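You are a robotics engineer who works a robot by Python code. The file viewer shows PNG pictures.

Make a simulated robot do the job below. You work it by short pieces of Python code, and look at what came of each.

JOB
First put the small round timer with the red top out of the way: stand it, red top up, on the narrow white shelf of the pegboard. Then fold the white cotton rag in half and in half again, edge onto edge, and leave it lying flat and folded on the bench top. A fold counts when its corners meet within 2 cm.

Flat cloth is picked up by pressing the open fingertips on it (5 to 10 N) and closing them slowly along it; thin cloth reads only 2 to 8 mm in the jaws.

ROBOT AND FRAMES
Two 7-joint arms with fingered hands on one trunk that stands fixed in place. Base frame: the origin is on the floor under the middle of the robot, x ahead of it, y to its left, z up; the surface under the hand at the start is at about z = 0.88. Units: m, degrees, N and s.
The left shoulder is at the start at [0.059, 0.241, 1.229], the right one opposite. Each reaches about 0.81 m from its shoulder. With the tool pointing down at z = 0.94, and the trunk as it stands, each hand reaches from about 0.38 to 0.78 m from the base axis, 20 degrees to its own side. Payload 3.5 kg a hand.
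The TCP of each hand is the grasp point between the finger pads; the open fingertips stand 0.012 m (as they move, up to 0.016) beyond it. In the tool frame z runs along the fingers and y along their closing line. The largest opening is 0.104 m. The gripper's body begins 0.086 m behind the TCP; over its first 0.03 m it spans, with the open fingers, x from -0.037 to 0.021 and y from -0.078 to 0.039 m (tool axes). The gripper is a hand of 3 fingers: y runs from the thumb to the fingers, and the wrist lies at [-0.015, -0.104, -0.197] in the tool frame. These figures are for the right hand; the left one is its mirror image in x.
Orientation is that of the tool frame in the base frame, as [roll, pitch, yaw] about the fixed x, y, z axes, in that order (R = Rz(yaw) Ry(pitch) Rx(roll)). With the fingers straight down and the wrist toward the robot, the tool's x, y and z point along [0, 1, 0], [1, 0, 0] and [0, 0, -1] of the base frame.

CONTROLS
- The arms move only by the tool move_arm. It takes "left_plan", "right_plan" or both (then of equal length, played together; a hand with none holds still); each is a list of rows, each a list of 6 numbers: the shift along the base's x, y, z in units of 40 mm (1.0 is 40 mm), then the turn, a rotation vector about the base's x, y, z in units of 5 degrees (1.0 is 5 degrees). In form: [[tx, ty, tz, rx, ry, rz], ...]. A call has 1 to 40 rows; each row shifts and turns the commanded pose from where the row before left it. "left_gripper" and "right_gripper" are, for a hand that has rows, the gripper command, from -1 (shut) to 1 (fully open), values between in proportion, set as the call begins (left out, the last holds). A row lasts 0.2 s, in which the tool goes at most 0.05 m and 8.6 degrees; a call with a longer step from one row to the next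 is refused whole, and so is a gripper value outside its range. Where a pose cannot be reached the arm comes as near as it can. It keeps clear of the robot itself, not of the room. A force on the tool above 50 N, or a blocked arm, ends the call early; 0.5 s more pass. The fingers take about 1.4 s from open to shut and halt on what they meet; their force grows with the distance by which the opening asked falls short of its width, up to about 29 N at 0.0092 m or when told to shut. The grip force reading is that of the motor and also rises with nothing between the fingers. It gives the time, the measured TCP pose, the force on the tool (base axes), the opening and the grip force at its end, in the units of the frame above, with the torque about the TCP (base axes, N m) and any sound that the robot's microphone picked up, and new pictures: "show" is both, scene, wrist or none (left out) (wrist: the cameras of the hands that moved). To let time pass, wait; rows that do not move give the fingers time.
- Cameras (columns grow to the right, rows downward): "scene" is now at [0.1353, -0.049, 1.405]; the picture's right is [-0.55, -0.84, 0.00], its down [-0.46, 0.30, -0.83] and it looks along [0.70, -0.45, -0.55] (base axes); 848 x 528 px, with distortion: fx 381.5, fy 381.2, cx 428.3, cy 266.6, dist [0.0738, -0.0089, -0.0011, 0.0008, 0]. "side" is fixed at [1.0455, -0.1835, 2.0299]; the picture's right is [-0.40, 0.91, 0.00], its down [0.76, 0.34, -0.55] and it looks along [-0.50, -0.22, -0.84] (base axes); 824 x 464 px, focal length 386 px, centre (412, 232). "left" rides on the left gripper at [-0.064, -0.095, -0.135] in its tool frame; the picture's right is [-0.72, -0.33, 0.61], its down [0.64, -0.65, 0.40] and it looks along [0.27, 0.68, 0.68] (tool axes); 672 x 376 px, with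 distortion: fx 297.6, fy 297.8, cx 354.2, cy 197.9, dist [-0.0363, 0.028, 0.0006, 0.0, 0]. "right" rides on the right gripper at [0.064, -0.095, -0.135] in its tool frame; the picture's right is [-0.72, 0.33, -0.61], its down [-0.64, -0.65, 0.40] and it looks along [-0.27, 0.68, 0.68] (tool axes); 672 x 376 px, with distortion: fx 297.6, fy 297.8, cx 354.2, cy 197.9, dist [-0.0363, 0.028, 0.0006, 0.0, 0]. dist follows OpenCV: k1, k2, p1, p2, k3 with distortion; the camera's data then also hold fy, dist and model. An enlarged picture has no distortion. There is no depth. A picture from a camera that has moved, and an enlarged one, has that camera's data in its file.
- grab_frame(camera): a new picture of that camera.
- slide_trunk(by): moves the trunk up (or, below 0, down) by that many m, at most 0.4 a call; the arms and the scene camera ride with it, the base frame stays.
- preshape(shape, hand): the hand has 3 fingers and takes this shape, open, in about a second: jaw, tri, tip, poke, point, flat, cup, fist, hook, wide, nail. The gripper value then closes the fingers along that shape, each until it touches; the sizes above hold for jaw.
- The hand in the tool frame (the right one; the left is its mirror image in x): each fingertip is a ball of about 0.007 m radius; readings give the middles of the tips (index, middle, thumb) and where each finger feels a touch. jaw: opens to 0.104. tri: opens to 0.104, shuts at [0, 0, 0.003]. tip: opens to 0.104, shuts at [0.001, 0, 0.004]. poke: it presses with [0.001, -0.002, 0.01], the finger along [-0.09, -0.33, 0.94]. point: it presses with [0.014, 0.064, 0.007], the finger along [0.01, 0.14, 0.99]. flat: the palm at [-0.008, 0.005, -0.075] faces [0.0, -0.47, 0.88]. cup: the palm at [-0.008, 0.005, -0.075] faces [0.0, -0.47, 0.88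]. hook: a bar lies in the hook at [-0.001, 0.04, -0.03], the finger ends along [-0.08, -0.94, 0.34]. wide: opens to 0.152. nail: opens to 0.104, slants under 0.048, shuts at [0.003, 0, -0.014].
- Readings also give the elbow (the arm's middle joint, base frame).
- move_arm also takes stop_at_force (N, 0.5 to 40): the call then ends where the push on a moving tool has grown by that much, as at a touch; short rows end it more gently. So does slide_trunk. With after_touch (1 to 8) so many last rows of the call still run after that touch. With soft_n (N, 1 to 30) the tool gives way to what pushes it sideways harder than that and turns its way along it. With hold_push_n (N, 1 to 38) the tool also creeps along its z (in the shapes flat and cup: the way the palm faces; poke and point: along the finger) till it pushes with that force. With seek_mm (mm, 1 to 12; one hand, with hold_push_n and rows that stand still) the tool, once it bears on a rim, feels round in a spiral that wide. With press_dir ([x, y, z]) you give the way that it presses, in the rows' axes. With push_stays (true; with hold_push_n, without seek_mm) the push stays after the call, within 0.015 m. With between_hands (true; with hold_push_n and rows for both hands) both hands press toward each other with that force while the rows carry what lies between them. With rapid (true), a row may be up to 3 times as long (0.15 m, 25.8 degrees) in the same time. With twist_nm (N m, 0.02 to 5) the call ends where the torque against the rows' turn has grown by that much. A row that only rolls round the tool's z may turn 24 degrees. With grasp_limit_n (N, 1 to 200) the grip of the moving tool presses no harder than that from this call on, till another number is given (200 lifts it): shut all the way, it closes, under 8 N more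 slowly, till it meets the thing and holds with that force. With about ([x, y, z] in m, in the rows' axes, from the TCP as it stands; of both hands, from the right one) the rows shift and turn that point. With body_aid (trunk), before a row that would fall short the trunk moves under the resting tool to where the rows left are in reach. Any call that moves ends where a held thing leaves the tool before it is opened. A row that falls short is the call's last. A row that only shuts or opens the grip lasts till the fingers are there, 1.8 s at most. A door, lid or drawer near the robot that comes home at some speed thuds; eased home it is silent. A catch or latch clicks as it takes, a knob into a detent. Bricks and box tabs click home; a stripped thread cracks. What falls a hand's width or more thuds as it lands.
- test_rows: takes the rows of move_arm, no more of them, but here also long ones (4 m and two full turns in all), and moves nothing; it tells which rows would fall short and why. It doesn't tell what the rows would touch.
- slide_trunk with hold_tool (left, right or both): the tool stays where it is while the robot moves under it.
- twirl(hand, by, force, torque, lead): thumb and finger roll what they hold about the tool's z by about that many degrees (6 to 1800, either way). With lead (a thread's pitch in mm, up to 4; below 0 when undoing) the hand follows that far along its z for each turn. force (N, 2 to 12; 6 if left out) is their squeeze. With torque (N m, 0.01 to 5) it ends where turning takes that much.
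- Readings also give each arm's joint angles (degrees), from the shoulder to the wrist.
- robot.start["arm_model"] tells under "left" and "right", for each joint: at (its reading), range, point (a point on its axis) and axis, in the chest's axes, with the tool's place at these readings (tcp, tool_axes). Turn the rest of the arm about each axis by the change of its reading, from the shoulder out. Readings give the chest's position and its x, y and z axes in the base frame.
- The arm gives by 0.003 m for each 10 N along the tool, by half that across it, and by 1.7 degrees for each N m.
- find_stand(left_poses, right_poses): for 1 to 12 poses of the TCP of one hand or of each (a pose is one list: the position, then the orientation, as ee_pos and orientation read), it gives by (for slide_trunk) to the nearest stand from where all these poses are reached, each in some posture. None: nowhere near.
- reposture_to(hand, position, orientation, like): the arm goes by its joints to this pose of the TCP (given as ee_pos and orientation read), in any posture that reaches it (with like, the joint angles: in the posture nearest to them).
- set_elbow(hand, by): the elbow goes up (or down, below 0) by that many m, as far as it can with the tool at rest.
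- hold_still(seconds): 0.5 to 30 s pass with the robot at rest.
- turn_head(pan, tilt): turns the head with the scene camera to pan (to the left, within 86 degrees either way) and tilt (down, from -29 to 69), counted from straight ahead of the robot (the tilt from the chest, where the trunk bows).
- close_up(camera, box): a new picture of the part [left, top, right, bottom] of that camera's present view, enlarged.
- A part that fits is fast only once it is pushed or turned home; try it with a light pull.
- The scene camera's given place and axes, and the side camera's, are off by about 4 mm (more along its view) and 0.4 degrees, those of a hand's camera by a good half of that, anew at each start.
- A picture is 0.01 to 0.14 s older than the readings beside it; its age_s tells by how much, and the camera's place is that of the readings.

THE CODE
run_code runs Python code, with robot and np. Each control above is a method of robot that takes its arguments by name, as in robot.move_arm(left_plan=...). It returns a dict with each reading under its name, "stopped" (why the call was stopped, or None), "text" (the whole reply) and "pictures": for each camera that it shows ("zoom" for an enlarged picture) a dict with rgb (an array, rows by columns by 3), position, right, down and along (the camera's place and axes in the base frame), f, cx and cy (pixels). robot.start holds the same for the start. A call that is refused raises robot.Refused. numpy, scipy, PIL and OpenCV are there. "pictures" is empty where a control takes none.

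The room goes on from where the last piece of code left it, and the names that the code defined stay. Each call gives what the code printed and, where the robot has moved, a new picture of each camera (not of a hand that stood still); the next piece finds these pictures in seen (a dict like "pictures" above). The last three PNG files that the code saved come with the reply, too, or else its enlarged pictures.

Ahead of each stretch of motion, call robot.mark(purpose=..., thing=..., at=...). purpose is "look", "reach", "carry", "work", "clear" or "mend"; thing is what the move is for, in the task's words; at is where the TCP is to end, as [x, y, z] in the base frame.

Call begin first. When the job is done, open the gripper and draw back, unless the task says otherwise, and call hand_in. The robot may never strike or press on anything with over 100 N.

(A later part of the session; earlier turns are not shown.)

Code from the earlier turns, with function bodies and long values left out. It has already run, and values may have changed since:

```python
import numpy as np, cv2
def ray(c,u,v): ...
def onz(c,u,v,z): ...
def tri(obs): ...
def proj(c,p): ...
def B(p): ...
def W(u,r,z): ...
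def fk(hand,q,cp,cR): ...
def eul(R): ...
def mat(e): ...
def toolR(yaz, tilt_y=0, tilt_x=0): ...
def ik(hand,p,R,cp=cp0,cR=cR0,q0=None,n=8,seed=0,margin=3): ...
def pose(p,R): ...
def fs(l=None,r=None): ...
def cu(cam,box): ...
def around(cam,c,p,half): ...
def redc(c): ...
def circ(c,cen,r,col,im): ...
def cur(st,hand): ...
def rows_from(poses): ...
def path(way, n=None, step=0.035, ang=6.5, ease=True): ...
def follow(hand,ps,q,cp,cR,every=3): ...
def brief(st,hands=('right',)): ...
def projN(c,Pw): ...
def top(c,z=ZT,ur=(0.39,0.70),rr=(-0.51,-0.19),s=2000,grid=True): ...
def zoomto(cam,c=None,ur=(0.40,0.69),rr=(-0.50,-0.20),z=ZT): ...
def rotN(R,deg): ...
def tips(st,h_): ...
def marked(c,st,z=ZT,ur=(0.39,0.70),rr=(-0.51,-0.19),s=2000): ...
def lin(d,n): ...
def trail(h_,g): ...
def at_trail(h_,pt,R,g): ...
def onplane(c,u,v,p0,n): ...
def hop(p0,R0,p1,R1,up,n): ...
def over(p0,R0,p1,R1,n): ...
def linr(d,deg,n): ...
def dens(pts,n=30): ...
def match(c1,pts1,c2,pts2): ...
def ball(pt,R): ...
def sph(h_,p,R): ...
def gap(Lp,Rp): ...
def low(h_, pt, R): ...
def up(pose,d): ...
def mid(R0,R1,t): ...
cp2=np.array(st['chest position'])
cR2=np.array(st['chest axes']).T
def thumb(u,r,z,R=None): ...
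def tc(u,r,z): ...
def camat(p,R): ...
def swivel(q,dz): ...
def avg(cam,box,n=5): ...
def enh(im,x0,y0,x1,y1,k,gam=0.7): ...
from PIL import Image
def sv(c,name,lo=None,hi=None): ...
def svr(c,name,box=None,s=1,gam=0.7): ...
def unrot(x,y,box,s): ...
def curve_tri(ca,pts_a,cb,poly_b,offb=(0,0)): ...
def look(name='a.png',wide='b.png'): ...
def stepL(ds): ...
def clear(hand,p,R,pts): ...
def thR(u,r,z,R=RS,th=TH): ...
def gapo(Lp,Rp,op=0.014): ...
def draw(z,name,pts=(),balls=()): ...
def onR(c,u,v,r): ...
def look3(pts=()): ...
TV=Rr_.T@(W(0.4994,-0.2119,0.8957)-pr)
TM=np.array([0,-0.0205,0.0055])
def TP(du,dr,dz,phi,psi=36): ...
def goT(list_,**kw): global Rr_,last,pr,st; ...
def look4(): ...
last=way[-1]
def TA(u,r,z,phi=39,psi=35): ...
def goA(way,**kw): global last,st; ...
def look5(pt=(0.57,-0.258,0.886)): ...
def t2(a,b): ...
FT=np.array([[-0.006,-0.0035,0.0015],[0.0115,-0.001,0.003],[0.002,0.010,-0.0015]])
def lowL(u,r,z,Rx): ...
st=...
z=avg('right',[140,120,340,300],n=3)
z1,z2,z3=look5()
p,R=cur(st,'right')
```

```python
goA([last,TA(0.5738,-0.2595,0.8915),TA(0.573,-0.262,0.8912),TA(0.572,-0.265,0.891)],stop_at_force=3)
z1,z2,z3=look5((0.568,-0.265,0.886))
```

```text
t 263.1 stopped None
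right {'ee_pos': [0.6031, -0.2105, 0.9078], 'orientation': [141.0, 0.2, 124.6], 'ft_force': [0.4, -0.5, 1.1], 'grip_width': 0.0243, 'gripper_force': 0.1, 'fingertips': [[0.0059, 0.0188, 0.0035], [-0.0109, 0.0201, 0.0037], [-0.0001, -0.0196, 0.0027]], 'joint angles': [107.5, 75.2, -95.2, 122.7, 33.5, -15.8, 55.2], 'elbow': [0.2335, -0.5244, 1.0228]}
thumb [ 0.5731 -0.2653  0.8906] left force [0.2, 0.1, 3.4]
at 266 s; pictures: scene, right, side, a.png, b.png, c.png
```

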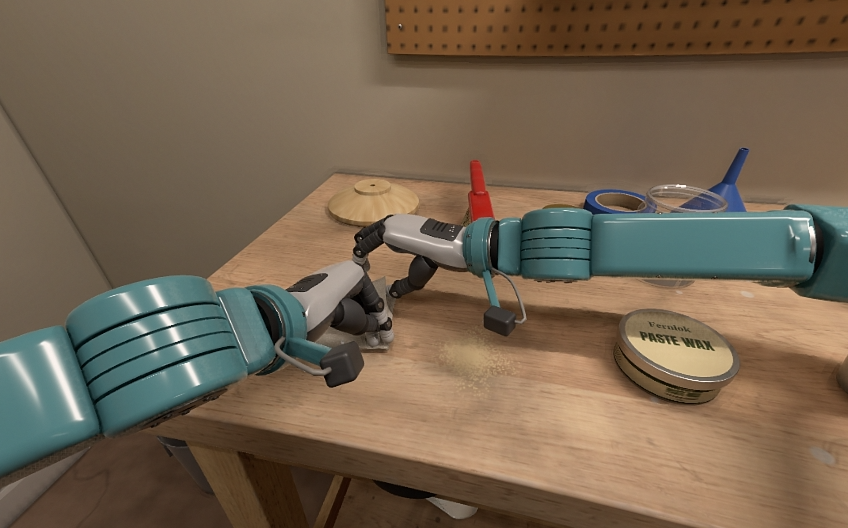

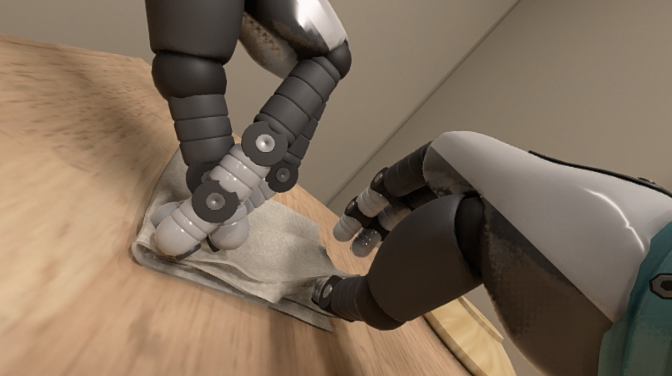

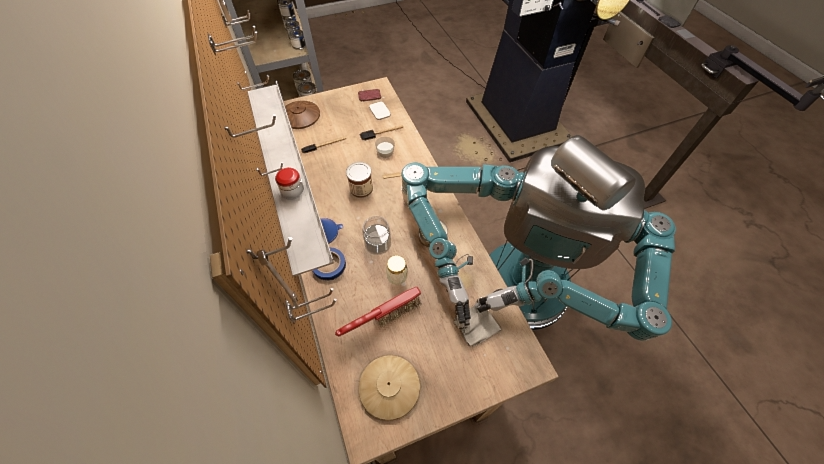

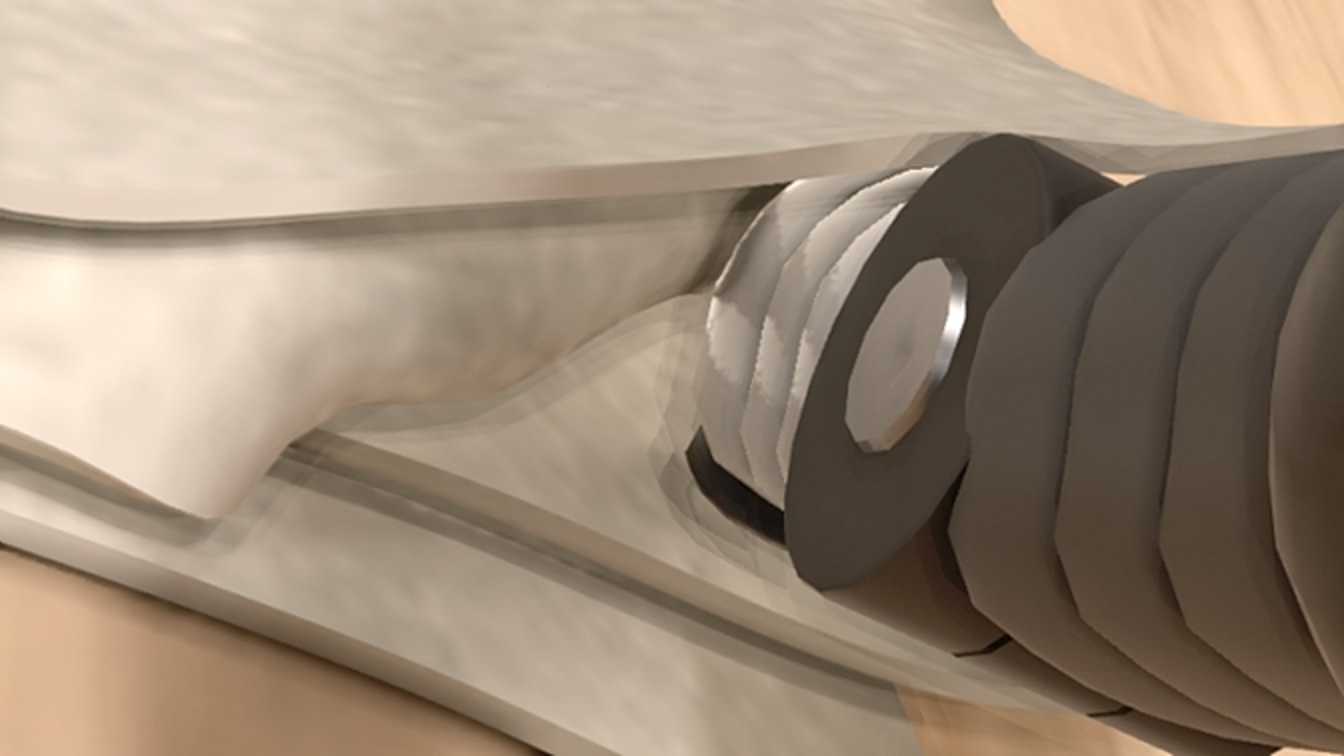

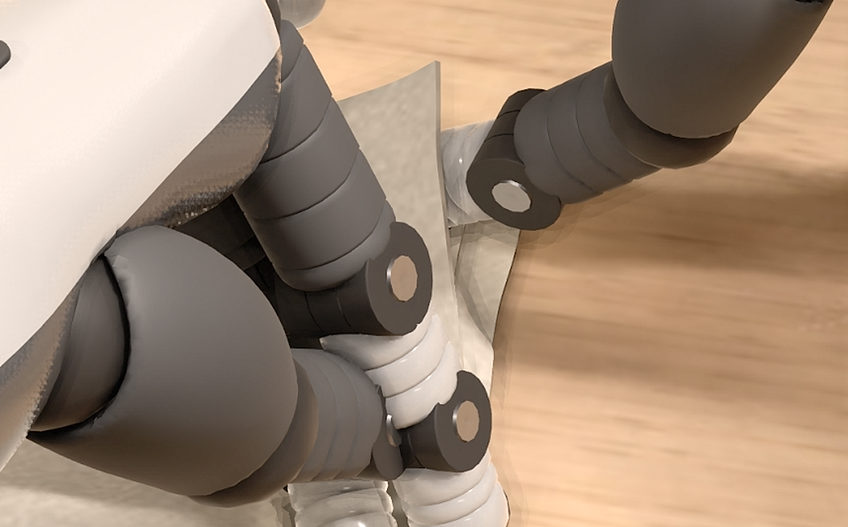

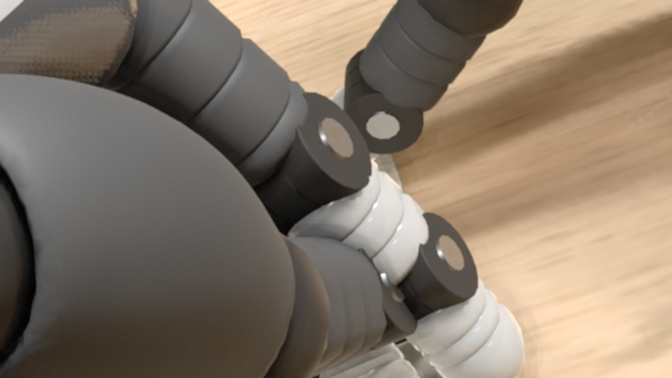

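```python
way=[last,TA(0.5715,-0.2665,0.8903,39,35),TA(0.571,-0.268,0.892,40,36),TA(0.5705,-0.2695,0.895,41.5,37.5),TA(0.570,-0.2715,0.898,43,39),TA(0.5695,-0.274,0.901,44,40)]
o=follow('right',way,st['right_joint angles'],cp2,cR2,every=5);print(clear('right',*way[-1],o[-1][1]),gapo(cur(st,'left'),way[-1]))
goA(way,stop_at_force=3)
z1,z2,z3=look5((0.566,-0.272,0.892))
```

```text
0 0.0 [108.  75. -96. 123.  34. -15.  54.] elb [ 0.234 -0.525  1.021] wr [ 0.443 -0.34   0.996]
5 0.0 [106.  75. -95. 120.  32.  -6.  54.] elb [ 0.235 -0.524  1.018] wr [ 0.452 -0.35   0.989]
{'brush': np.float64(0.03), 'brush2': np.float64(0.074), 'jar': np.float64(0.047), 'wax': np.float64(0.033), 'cup': np.float64(0.016), 'glass': np.float64(0.067), 'bench': np.float64(0.024)} 0.032
t 267.3 stopped None
right {'ee_pos': [0.607, -0.2028, 0.9185], 'orientation': [135.8, 0.1, 129.6], 'ft_force': [-0.2, 0.5, 0.6], 'grip_width': 0.0243, 'gripper_force': 0.2, 'fingertips': [[0.0059, 0.0188, 0.0035], [-0.0109, 0.0201, 0.0037], [-0.0001, -0.0196, 0.0027]], 'joint angles': [105.0, 75.0, -93.7, 119.4, 31.6, -6.2, 55.0], 'elbow': [0.2348, -0.5246, 1.018]}
thumb [ 0.5716 -0.275   0.9003] left force [0.0, 0.1, 4.0]
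at 270 s; pictures: scene, right, side, a.png, b.png, c.png
```

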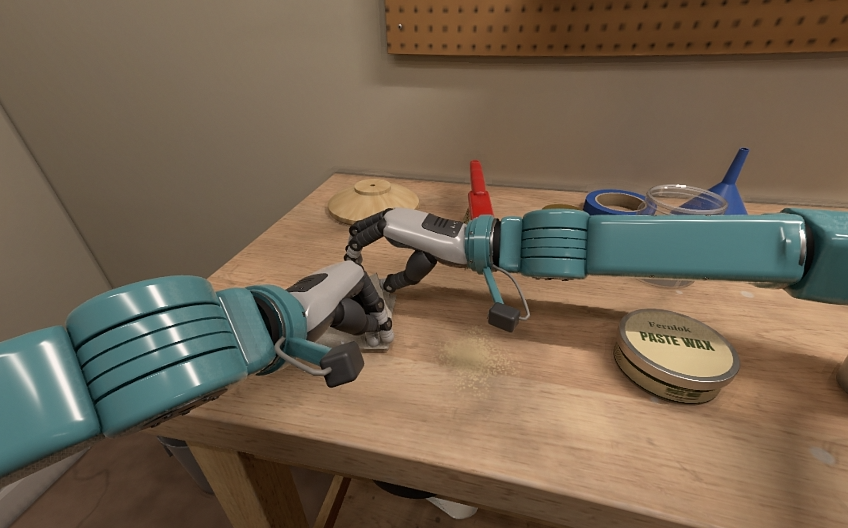

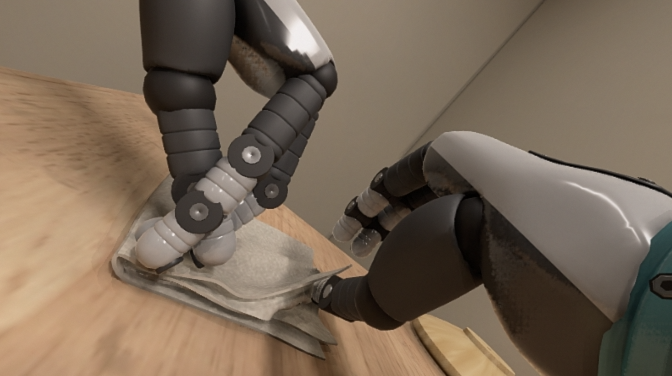

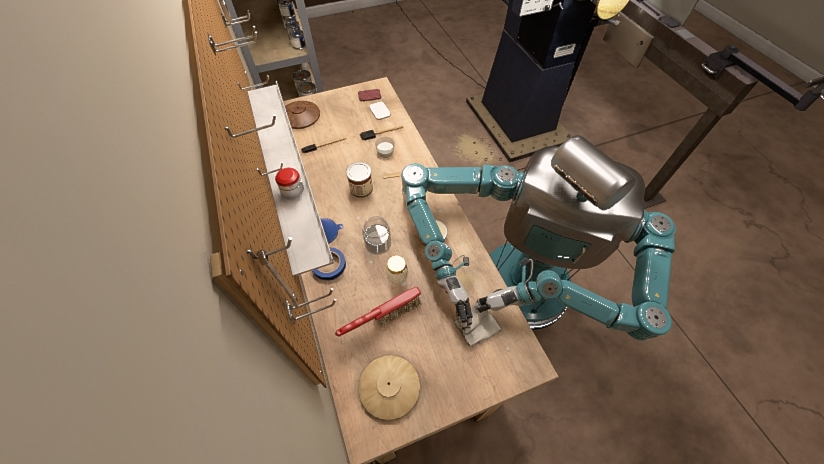

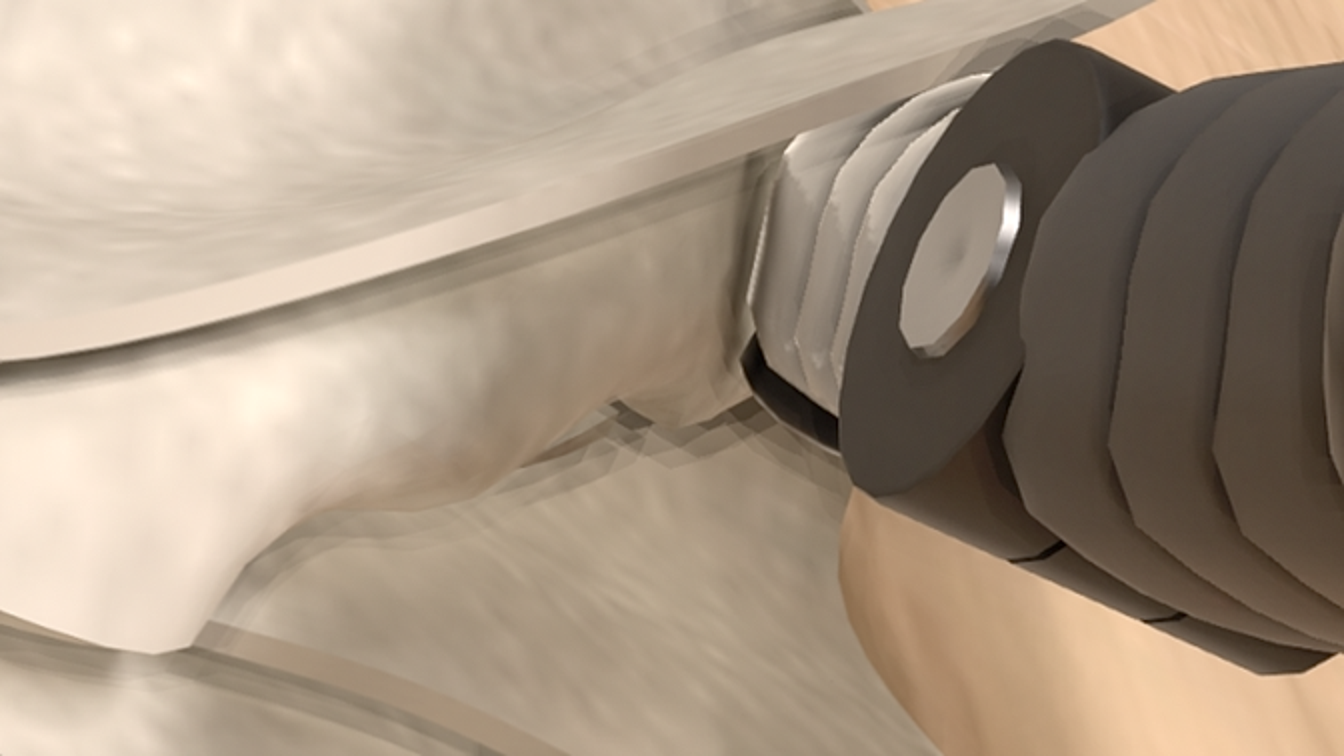

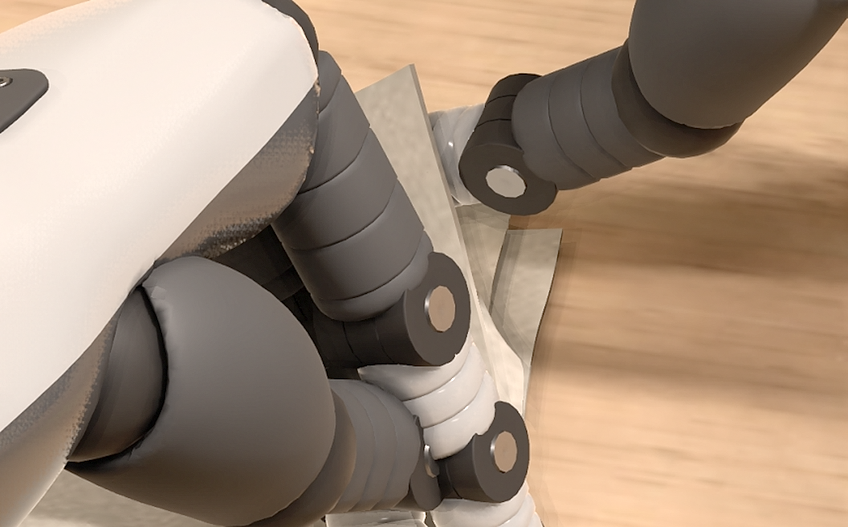

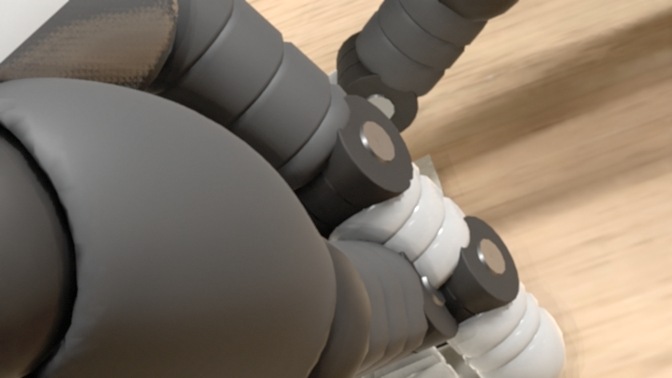

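```python
z=avg('right',[200,235,380,370],n=4);a=z['rgb'].astype(float);Image.fromarray((np.clip(a/np.percentile(a,99.7),0,1)**0.9*255).astype(np.uint8)).resize((1344,int(1344*a.shape[0]/a.shape[1])),Image.BICUBIC).save('a.png')
zd=avg('side',[436,296,506,346],n=6);draw(zd,'b.png')
print(z['rgb'].shape)
```

```text
(378, 672, 3)
at 274 s; pictures: a.png, b.png
```

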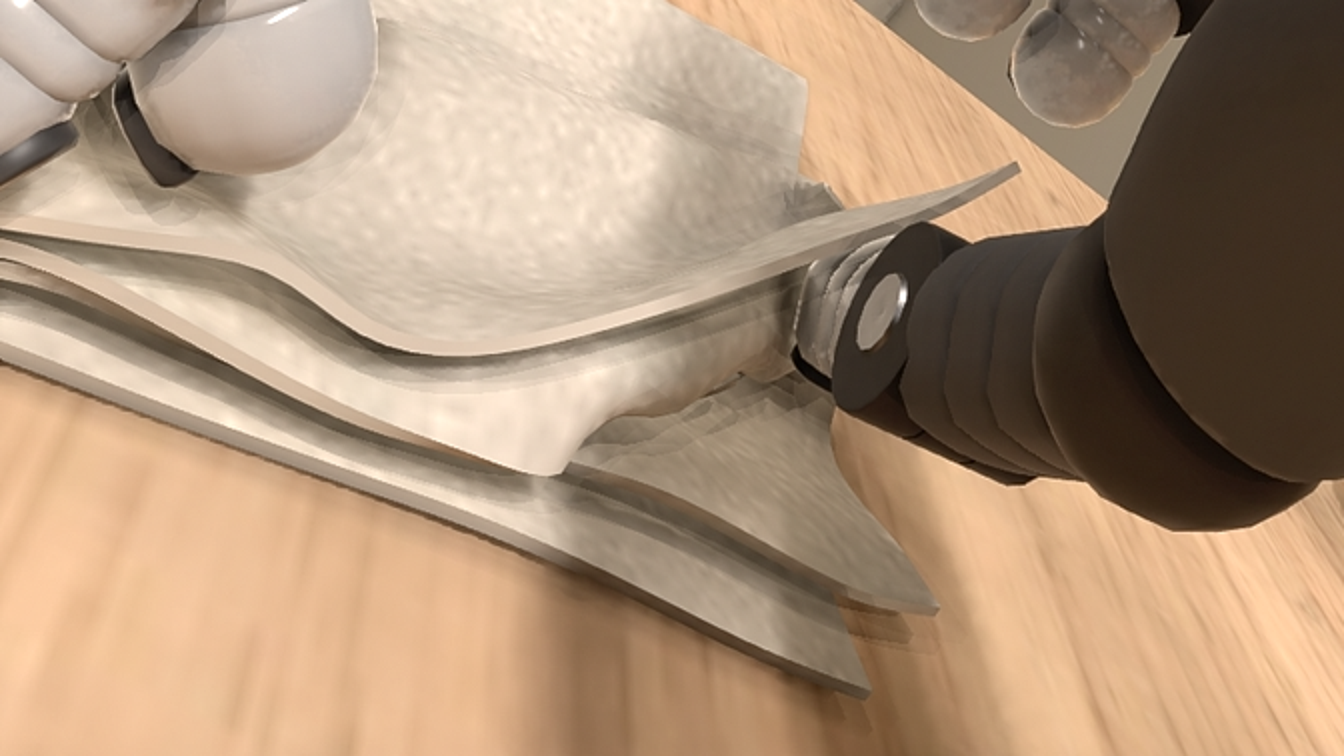

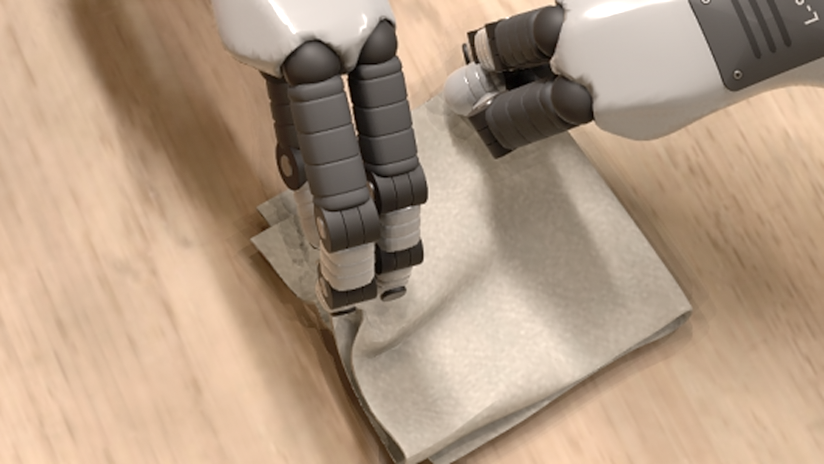

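```python
way=[last,TA(0.5703,-0.2725,0.8975,43,39),TA(0.5712,-0.270,0.8945,42,38),TA(0.5725,-0.2665,0.8925,41,37),TA(0.574,-0.262,0.8915,40,36),TA(0.576,-0.257,0.8915,39,35),TA(0.577,-0.253,0.893,39,35)]
goA(way,stop_at_force=3)
z1,z2,z3=look5((0.566,-0.268,0.887))
zd=avg('side',[436,296,506,346],n=5);draw(zd,'c.png')
```

```text
t 275.8 stopped None
right {'ee_pos': [0.5988, -0.2235, 0.9122], 'orientation': [141.0, 0.1, 124.7], 'ft_force': [-0.4, -0.2, 0.0], 'grip_width': 0.0243, 'gripper_force': 0.0, 'fingertips': [[0.0059, 0.0188, 0.0035], [-0.0109, 0.0201, 0.0037], [-0.0001, -0.0196, 0.0027]], 'joint angles': [111.7, 77.6, -99.2, 122.6, 39.8, -13.3, 49.6], 'elbow': [0.2211, -0.5294, 1.0257]}
thumb [ 0.5793 -0.2531  0.895 ] left force [0.4, 0.0, 4.7]
at 279 s; pictures: scene, right, side, a.png, b.png, c.png
```

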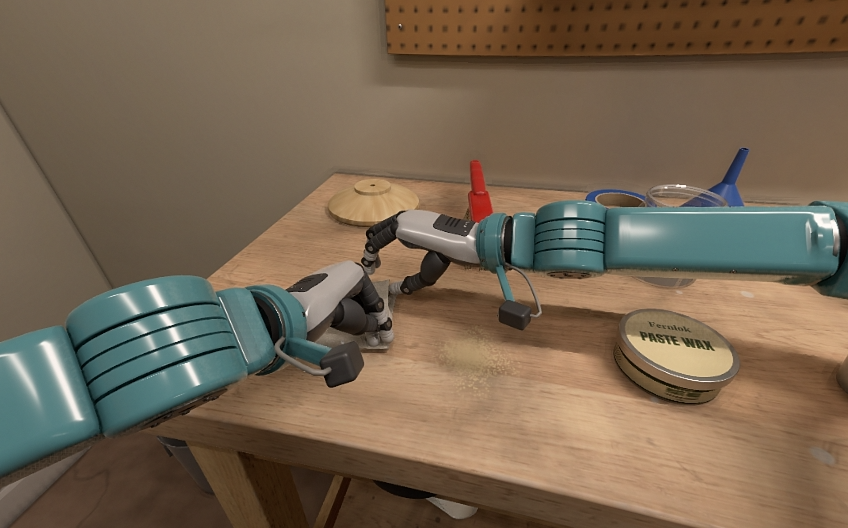

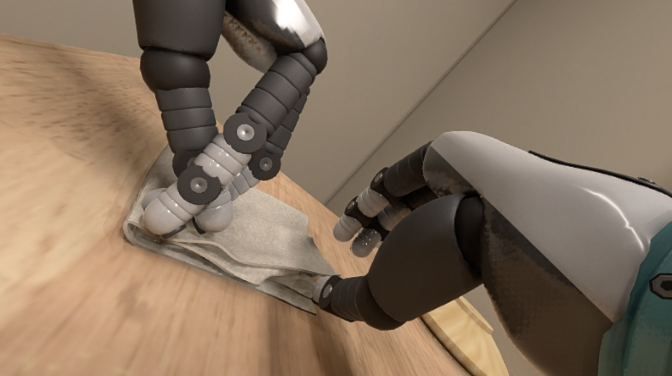

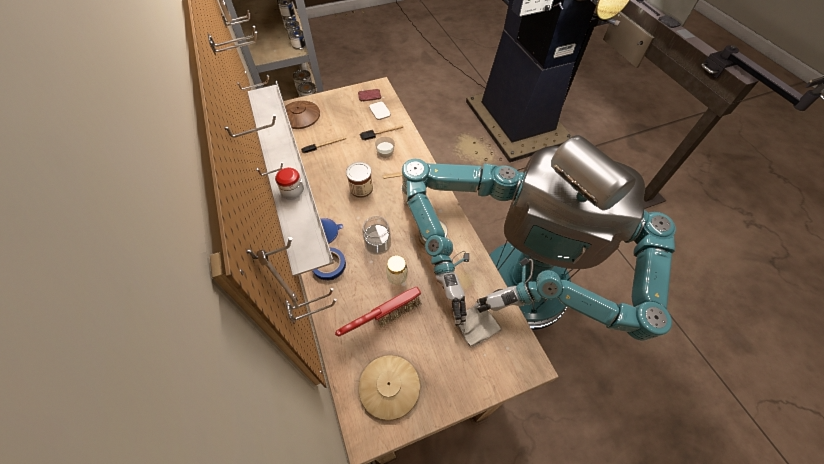

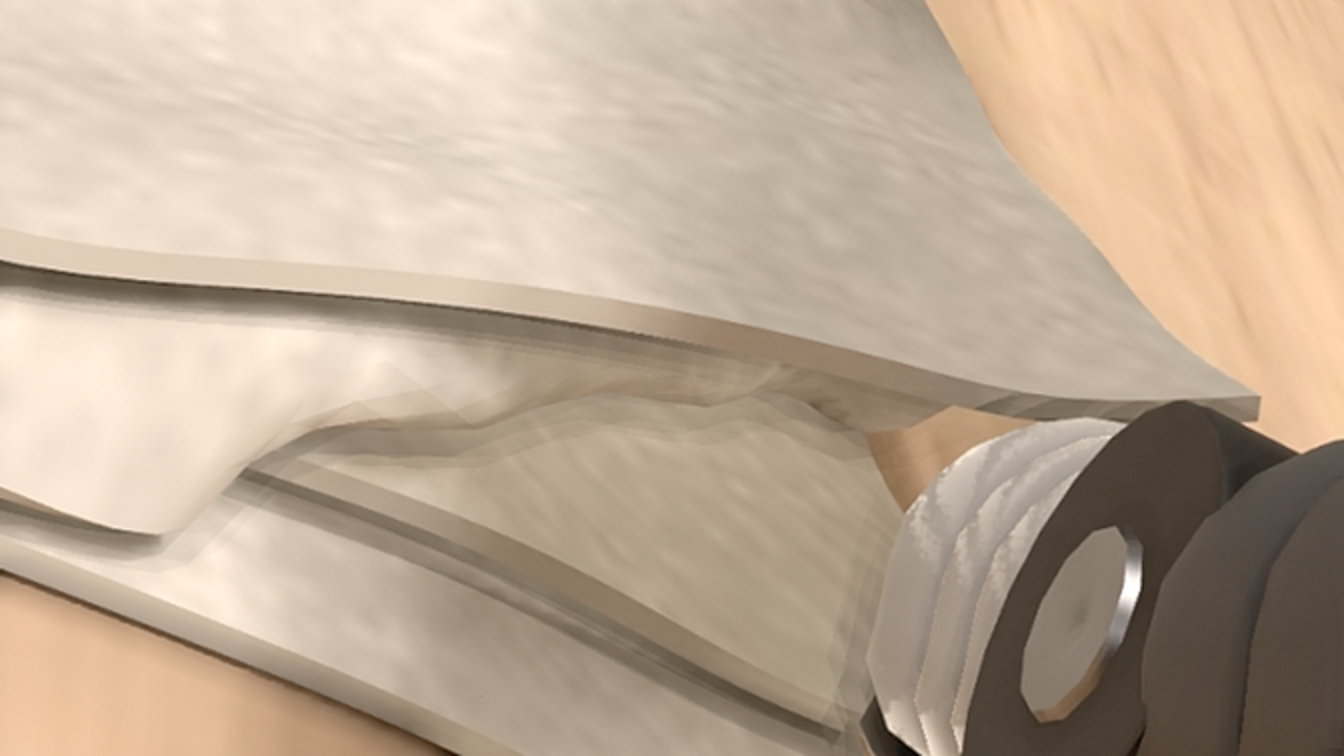

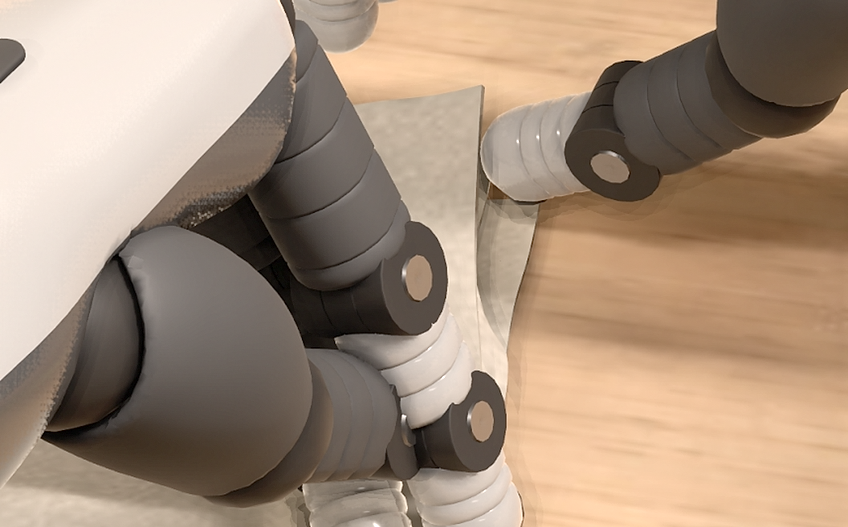

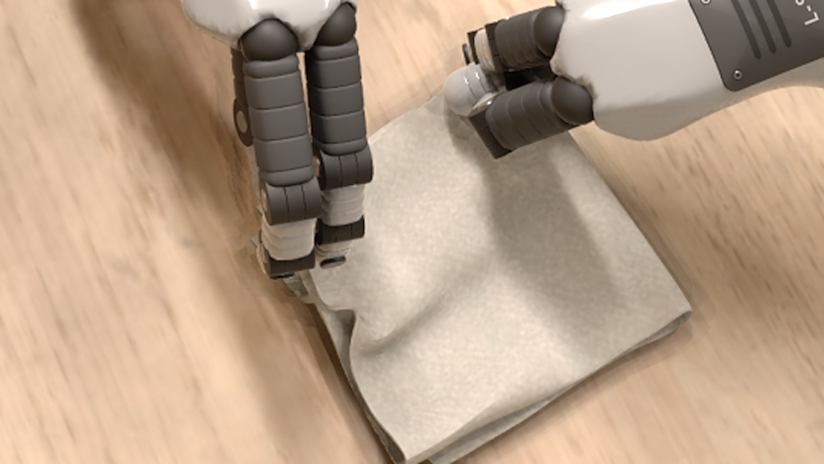

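```python
way=[last,TA(0.5765,-0.258,0.8915),TA(0.576,-0.264,0.890),TA(0.576,-0.264,0.890),TA(0.576,-0.264,0.890),TA(0.576,-0.264,0.890),TA(0.576,-0.264,0.890)]
robot.mark(purpose='mend',thing='lower half of the white cotton rag (hold it down)',at=[float(x) for x in way[-1][0]])
st=robot.move_arm(right_plan=rows_from(way[:3]),stop_at_force=3)
brief(st,('right',));p,R=cur(st,'right');print('thumb',B(p+R@TM))
st=robot.move_arm(right_plan=[[0]*6]*4,hold_push_n=3.5,press_dir=[0,0,-1],push_stays=True)
brief(st,('left','right'));p,R=cur(st,'right');print('thumb',B(p+R@TM))
z1,z2,z3=look5((0.566,-0.268,0.887))
```

```text
t 280.4 stopped None
right {'ee_pos': [0.6048, -0.213, 0.9094], 'orientation': [141.0, 0.0, 124.7], 'ft_force': [-0.3, 0.0, -0.3], 'grip_width': 0.0243, 'gripper_force': 0.0, 'fingertips': [[0.0059, 0.0188, 0.0035], [-0.0109, 0.0201, 0.0037], [-0.0001, -0.0196, 0.0027]], 'joint angles': [108.6, 75.3, -96.3, 121.8, 35.6, -14.6, 53.4], 'elbow': [0.2353, -0.527, 1.0238]}
thumb [ 0.576  -0.2648  0.8922]
t 281.5 stopped None
left {'ee_pos': [0.5221, -0.1805, 0.8957], 'orientation': [160.0, 22.4, 47.8], 'ft_force': [0.8, 0.1, 3.9], 'mean force': [0.07, -0.22, 3.62], 'grip_width': 0.0, 'gripper_force': 29.0, 'fingertips': [[-0.0061, -0.0039, 0.0015], [0.0111, -0.0063, 0.0006], [0.0031, 0.0133, -0.0019]], 'joint angles': [102.5, 9.4, -83.4, 102.6, 44.5, -50.9, 75.8], 'elbow': [0.4333, 0.2593, 0.9997]}
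right {'ee_pos': [0.605, -0.2141, 0.9049], 'orientation': [141.0, 0.0, 124.7], 'ft_force': [0.4, -0.5, 2.3], 'mean force': [-0.03, -0.14, 0.82], 'grip_width': 0.0243, 'gripper_force': 0.0, 'fingertips': [[0.0059, 0.0188, 0.0035], [-0.0109, 0.0201, 0.0037], [0.0005, -0.0189, 0.0027]], 'joint angles': [107.1, 75.3, -95.5, 121.7, 34.0, -14.3, 54.4], 'elbow': [0.2333, -0.5277, 1.0178]}
thumb [ 0.577  -0.2641  0.8877]
at 284 s; pictures: scene, right, side, a.png, b.png, c.png
```

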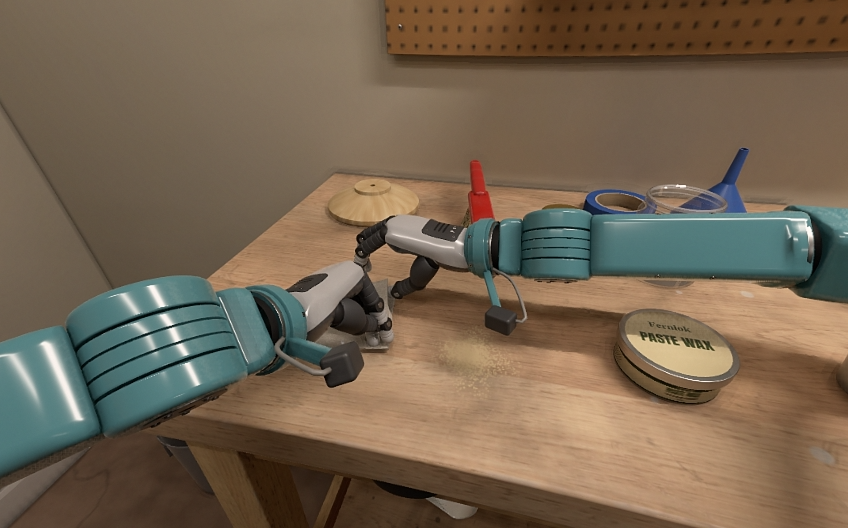

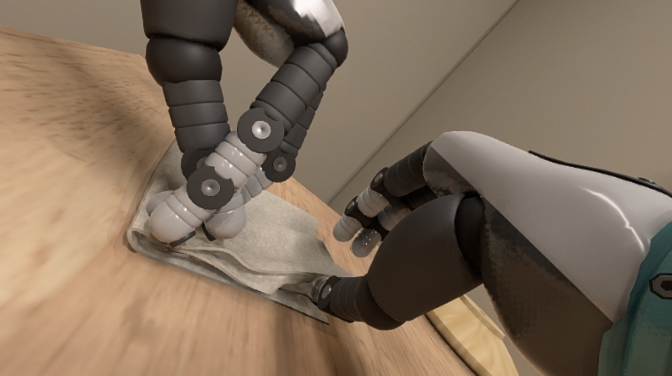

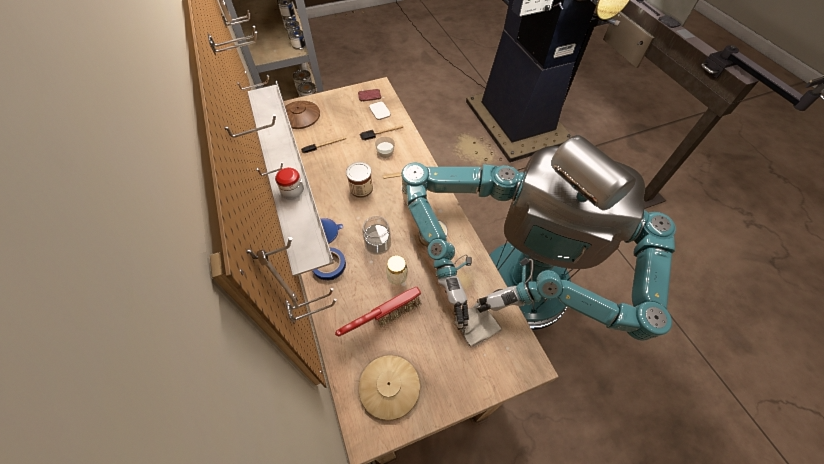

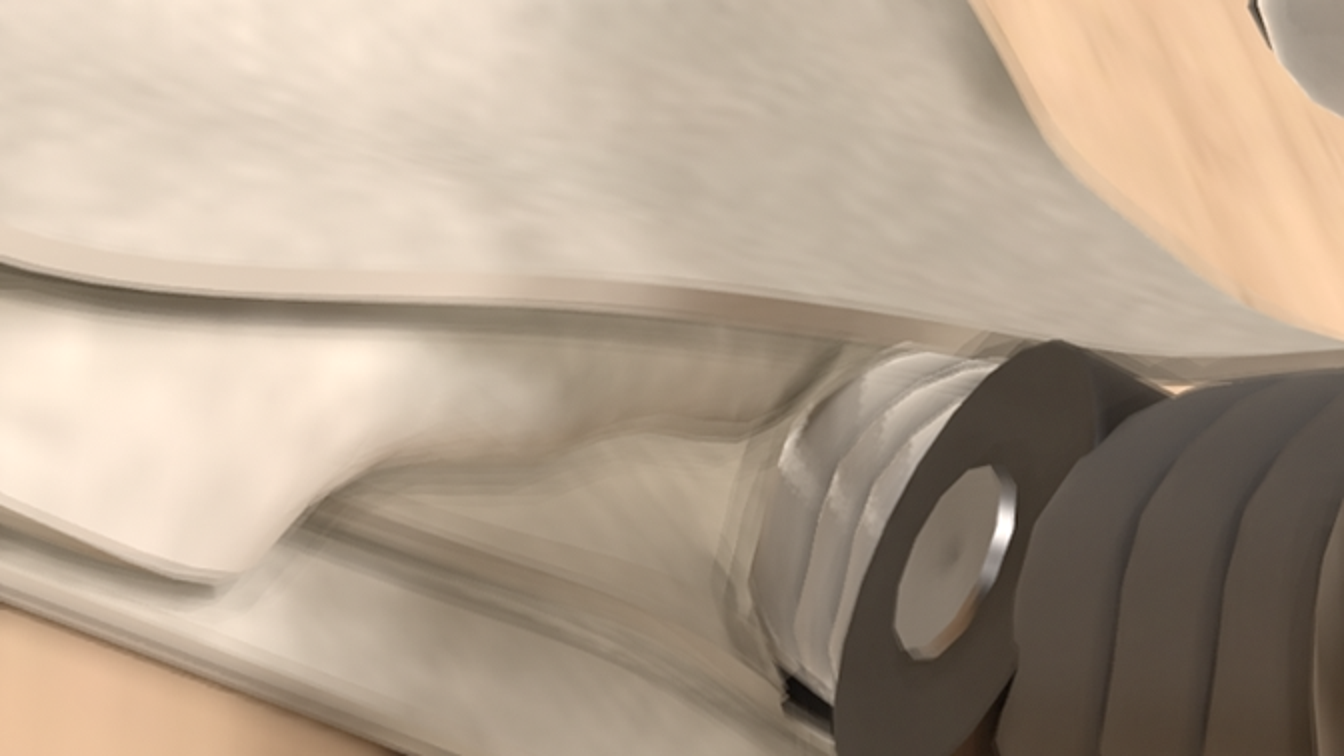

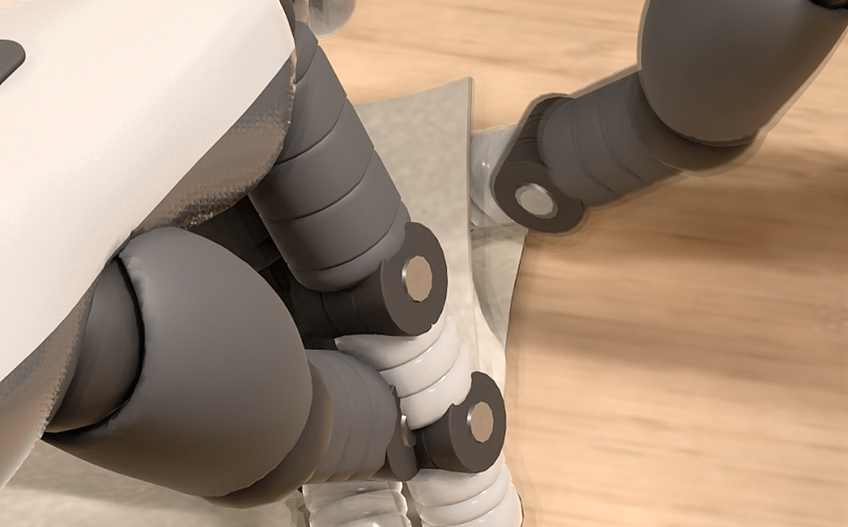

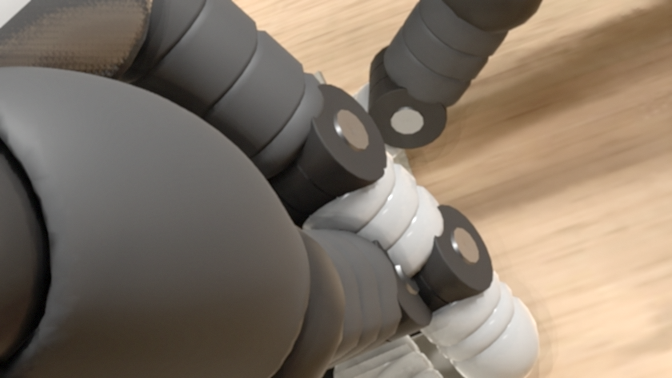

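```python
RU=toolR(-45,-3,-20);pl,Rl=cur(st,'left');last=cur(st,'right')
w1=path([(pl,Rl),(pl+W(0,-0.001,0.016),Rl),lowL(0.503,-0.295,0.917,mid(Rl,RU,0.7)),lowL(0.510,-0.316,0.903,RU)],n=7)
w2=[lowL(u_,-0.316,z_,RU) for u_,z_ in ((0.509,0.896),(0.505,0.8945),(0.497,0.894),(0.488,0.894),(0.479,0.8935),(0.470,0.893),(0.462,0.893))]
wl=w1+w2;print([gapo(a,last) for a in wl])
robot.mark(purpose='mend',thing='second fold of the white cotton rag (open it)',at=[float(x) for x in wl[-1][0]])
st=robot.move_arm(left_plan=rows_from(wl))
brief(st,('left','right'));p,R=cur(st,'left');print([B(p+R@f) for f in FT])
def look6():
    z=avg('right',[110,130,380,340],n=2);draw(z,'a.png')
    z=avg('side',[430,285,550,365],n=3);draw(z,'b.png')
look6()
```

```text
[0.035, 0.032, 0.029, 0.03, 0.028, 0.026, 0.024, 0.023, 0.026, 0.03, 0.038, 0.046, 0.055, 0.064, 0.072]
t 287.7 stopped None
left {'ee_pos': [0.5421, -0.1106, 0.8948], 'orientation': [160.3, 3.2, 45.1], 'ft_force': [0.5, 0.7, -0.1], 'grip_width': 0.0, 'gripper_force': 29.1, 'fingertips': [[-0.0059, -0.0025, 0.0022], [0.0101, -0.0072, -0.0004], [0.0025, 0.0128, -0.0021]], 'joint angles': [109.5, 17.3, -87.6, 110.0, 45.8, -55.8, 63.8], 'elbow': [0.4277, 0.3038, 1.0339]}
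right {'ee_pos': [0.6052, -0.2139, 0.9052], 'orientation': [141.1, 0.0, 124.8], 'ft_force': [-0.9, -0.2, 2.1], 'grip_width': 0.0258, 'gripper_force': 0.0, 'fingertips': [[0.0059, 0.0188, 0.0035], [-0.0109, 0.0201, 0.0037], [-0.0001, -0.0202, 0.0036]], 'joint angles': [107.3, 75.3, -95.5, 121.7, 34.6, -14.5, 54.0], 'elbow': [0.2338, -0.5237, 1.0193]}
[array([ 0.4587, -0.299 ,  0.8925]), array([ 0.4616, -0.3164,  0.891 ]), array([ 0.4704, -0.3074,  0.8995])]
at 289 s; pictures: scene, left, side, a.png, b.png
```

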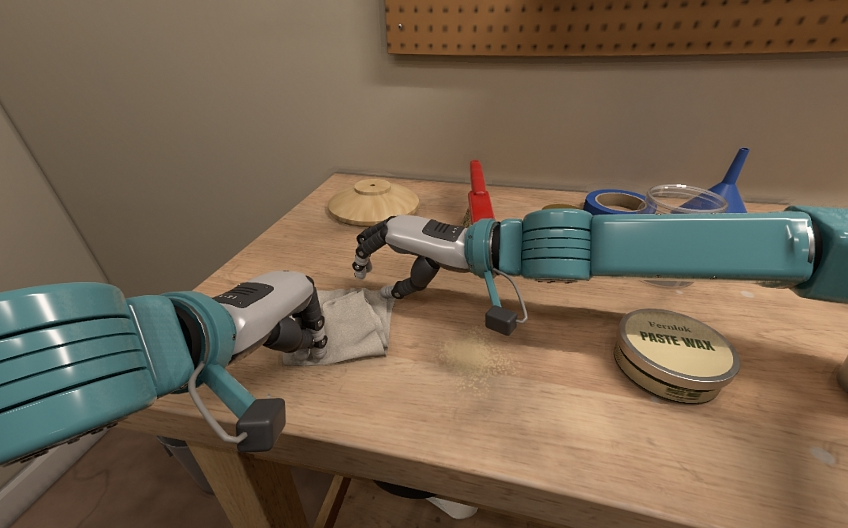

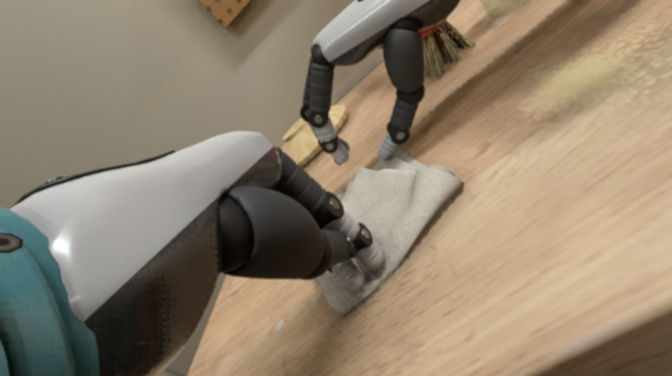

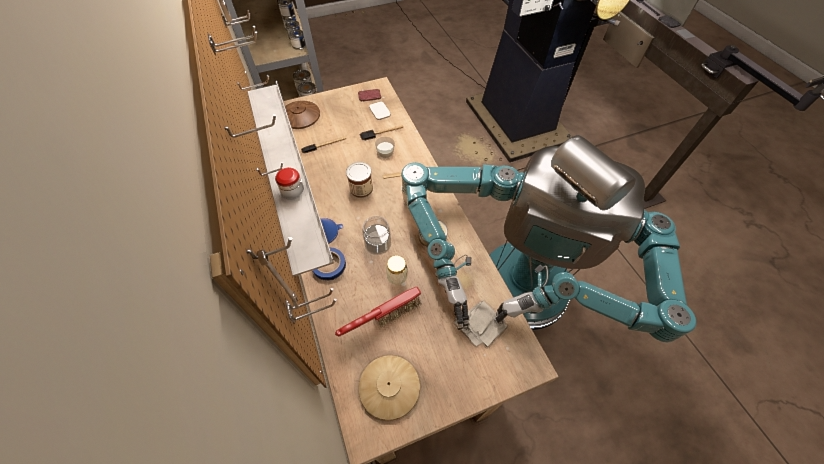

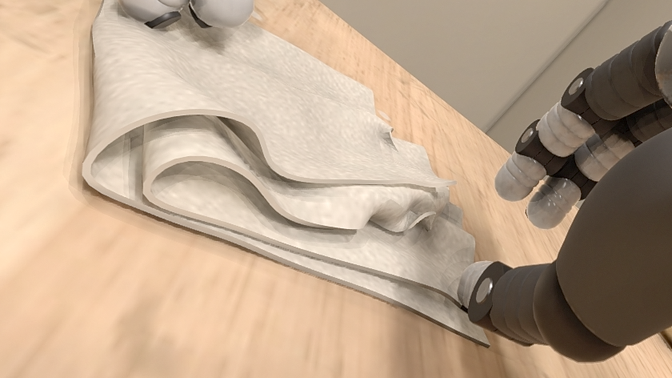

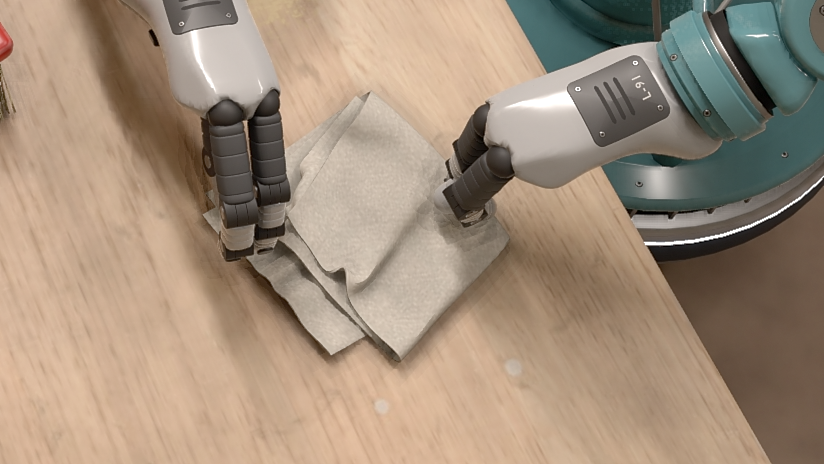

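```python
def stroke(u0,r0,u1,r1,z0=0.8945,z1=0.8935,zup=0.922,Rx=None,n1=7,go=True):
    global st
    Rx=RU if Rx is None else Rx;pl,Rl=cur(st,'left');pb=B(pl)
    w1=path([(pl,Rl),(pl+W(-0.001,0,0.016),Rl),lowL((pb[0]+2*u0)/3,(pb[1]+2*r0)/3,zup,mid(Rl,Rx,0.7)),lowL(u0+0.001,r0,z0+0.009,Rx)],n=n1)
    m=int(np.ceil(np.hypot(u1-u0,r1-r0)/0.010))
    w2=[lowL(u0,r0,z0+0.0015,Rx)]+[lowL(u0+(u1-u0)*t,r0+(r1-r0)*t,z0+(z1-z0)*t,Rx) for t in np.linspace(0,1,m+1)[1:]]
    wl=w1+w2;g=min(gapo(a,cur(st,'right')) for a in wl);print('gap',g)
    if g<0.008 or not go: return
    robot.mark(purpose='mend',thing='second fold of the white cotton rag (open it)',at=[float(x) for x in wl[-1][0]])
    st=robot.move_arm(left_plan=rows_from(wl))
    brief(st,('left',));p,R=cur(st,'left');print([B(p+R@f) for f in FT],st['right_ft_force'])
stroke(0.510,-0.280,0.450,-0.276)
look6()
```

```text
gap 0.02
t 292.2 stopped None
left {'ee_pos': [0.5074, -0.1302, 0.8974], 'orientation': [160.0, 2.6, 45.2], 'ft_force': [0.0, 0.0, 0.7], 'grip_width': 0.0, 'gripper_force': 29.4, 'fingertips': [[-0.0057, -0.0012, 0.0034], [0.0099, -0.0079, -0.0006], [0.0021, 0.0129, -0.0017]], 'joint angles': [109.9, 13.2, -87.4, 114.0, 42.3, -61.8, 70.0], 'elbow': [0.4287, 0.2817, 1.0362]}
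[array([ 0.4481, -0.2606,  0.8951]), array([ 0.4509, -0.2781,  0.8937]), array([ 0.4597, -0.269 ,  0.9021])] [0.9, 0.2, 3.7]
at 293 s; pictures: scene, left, side, a.png, b.png
```

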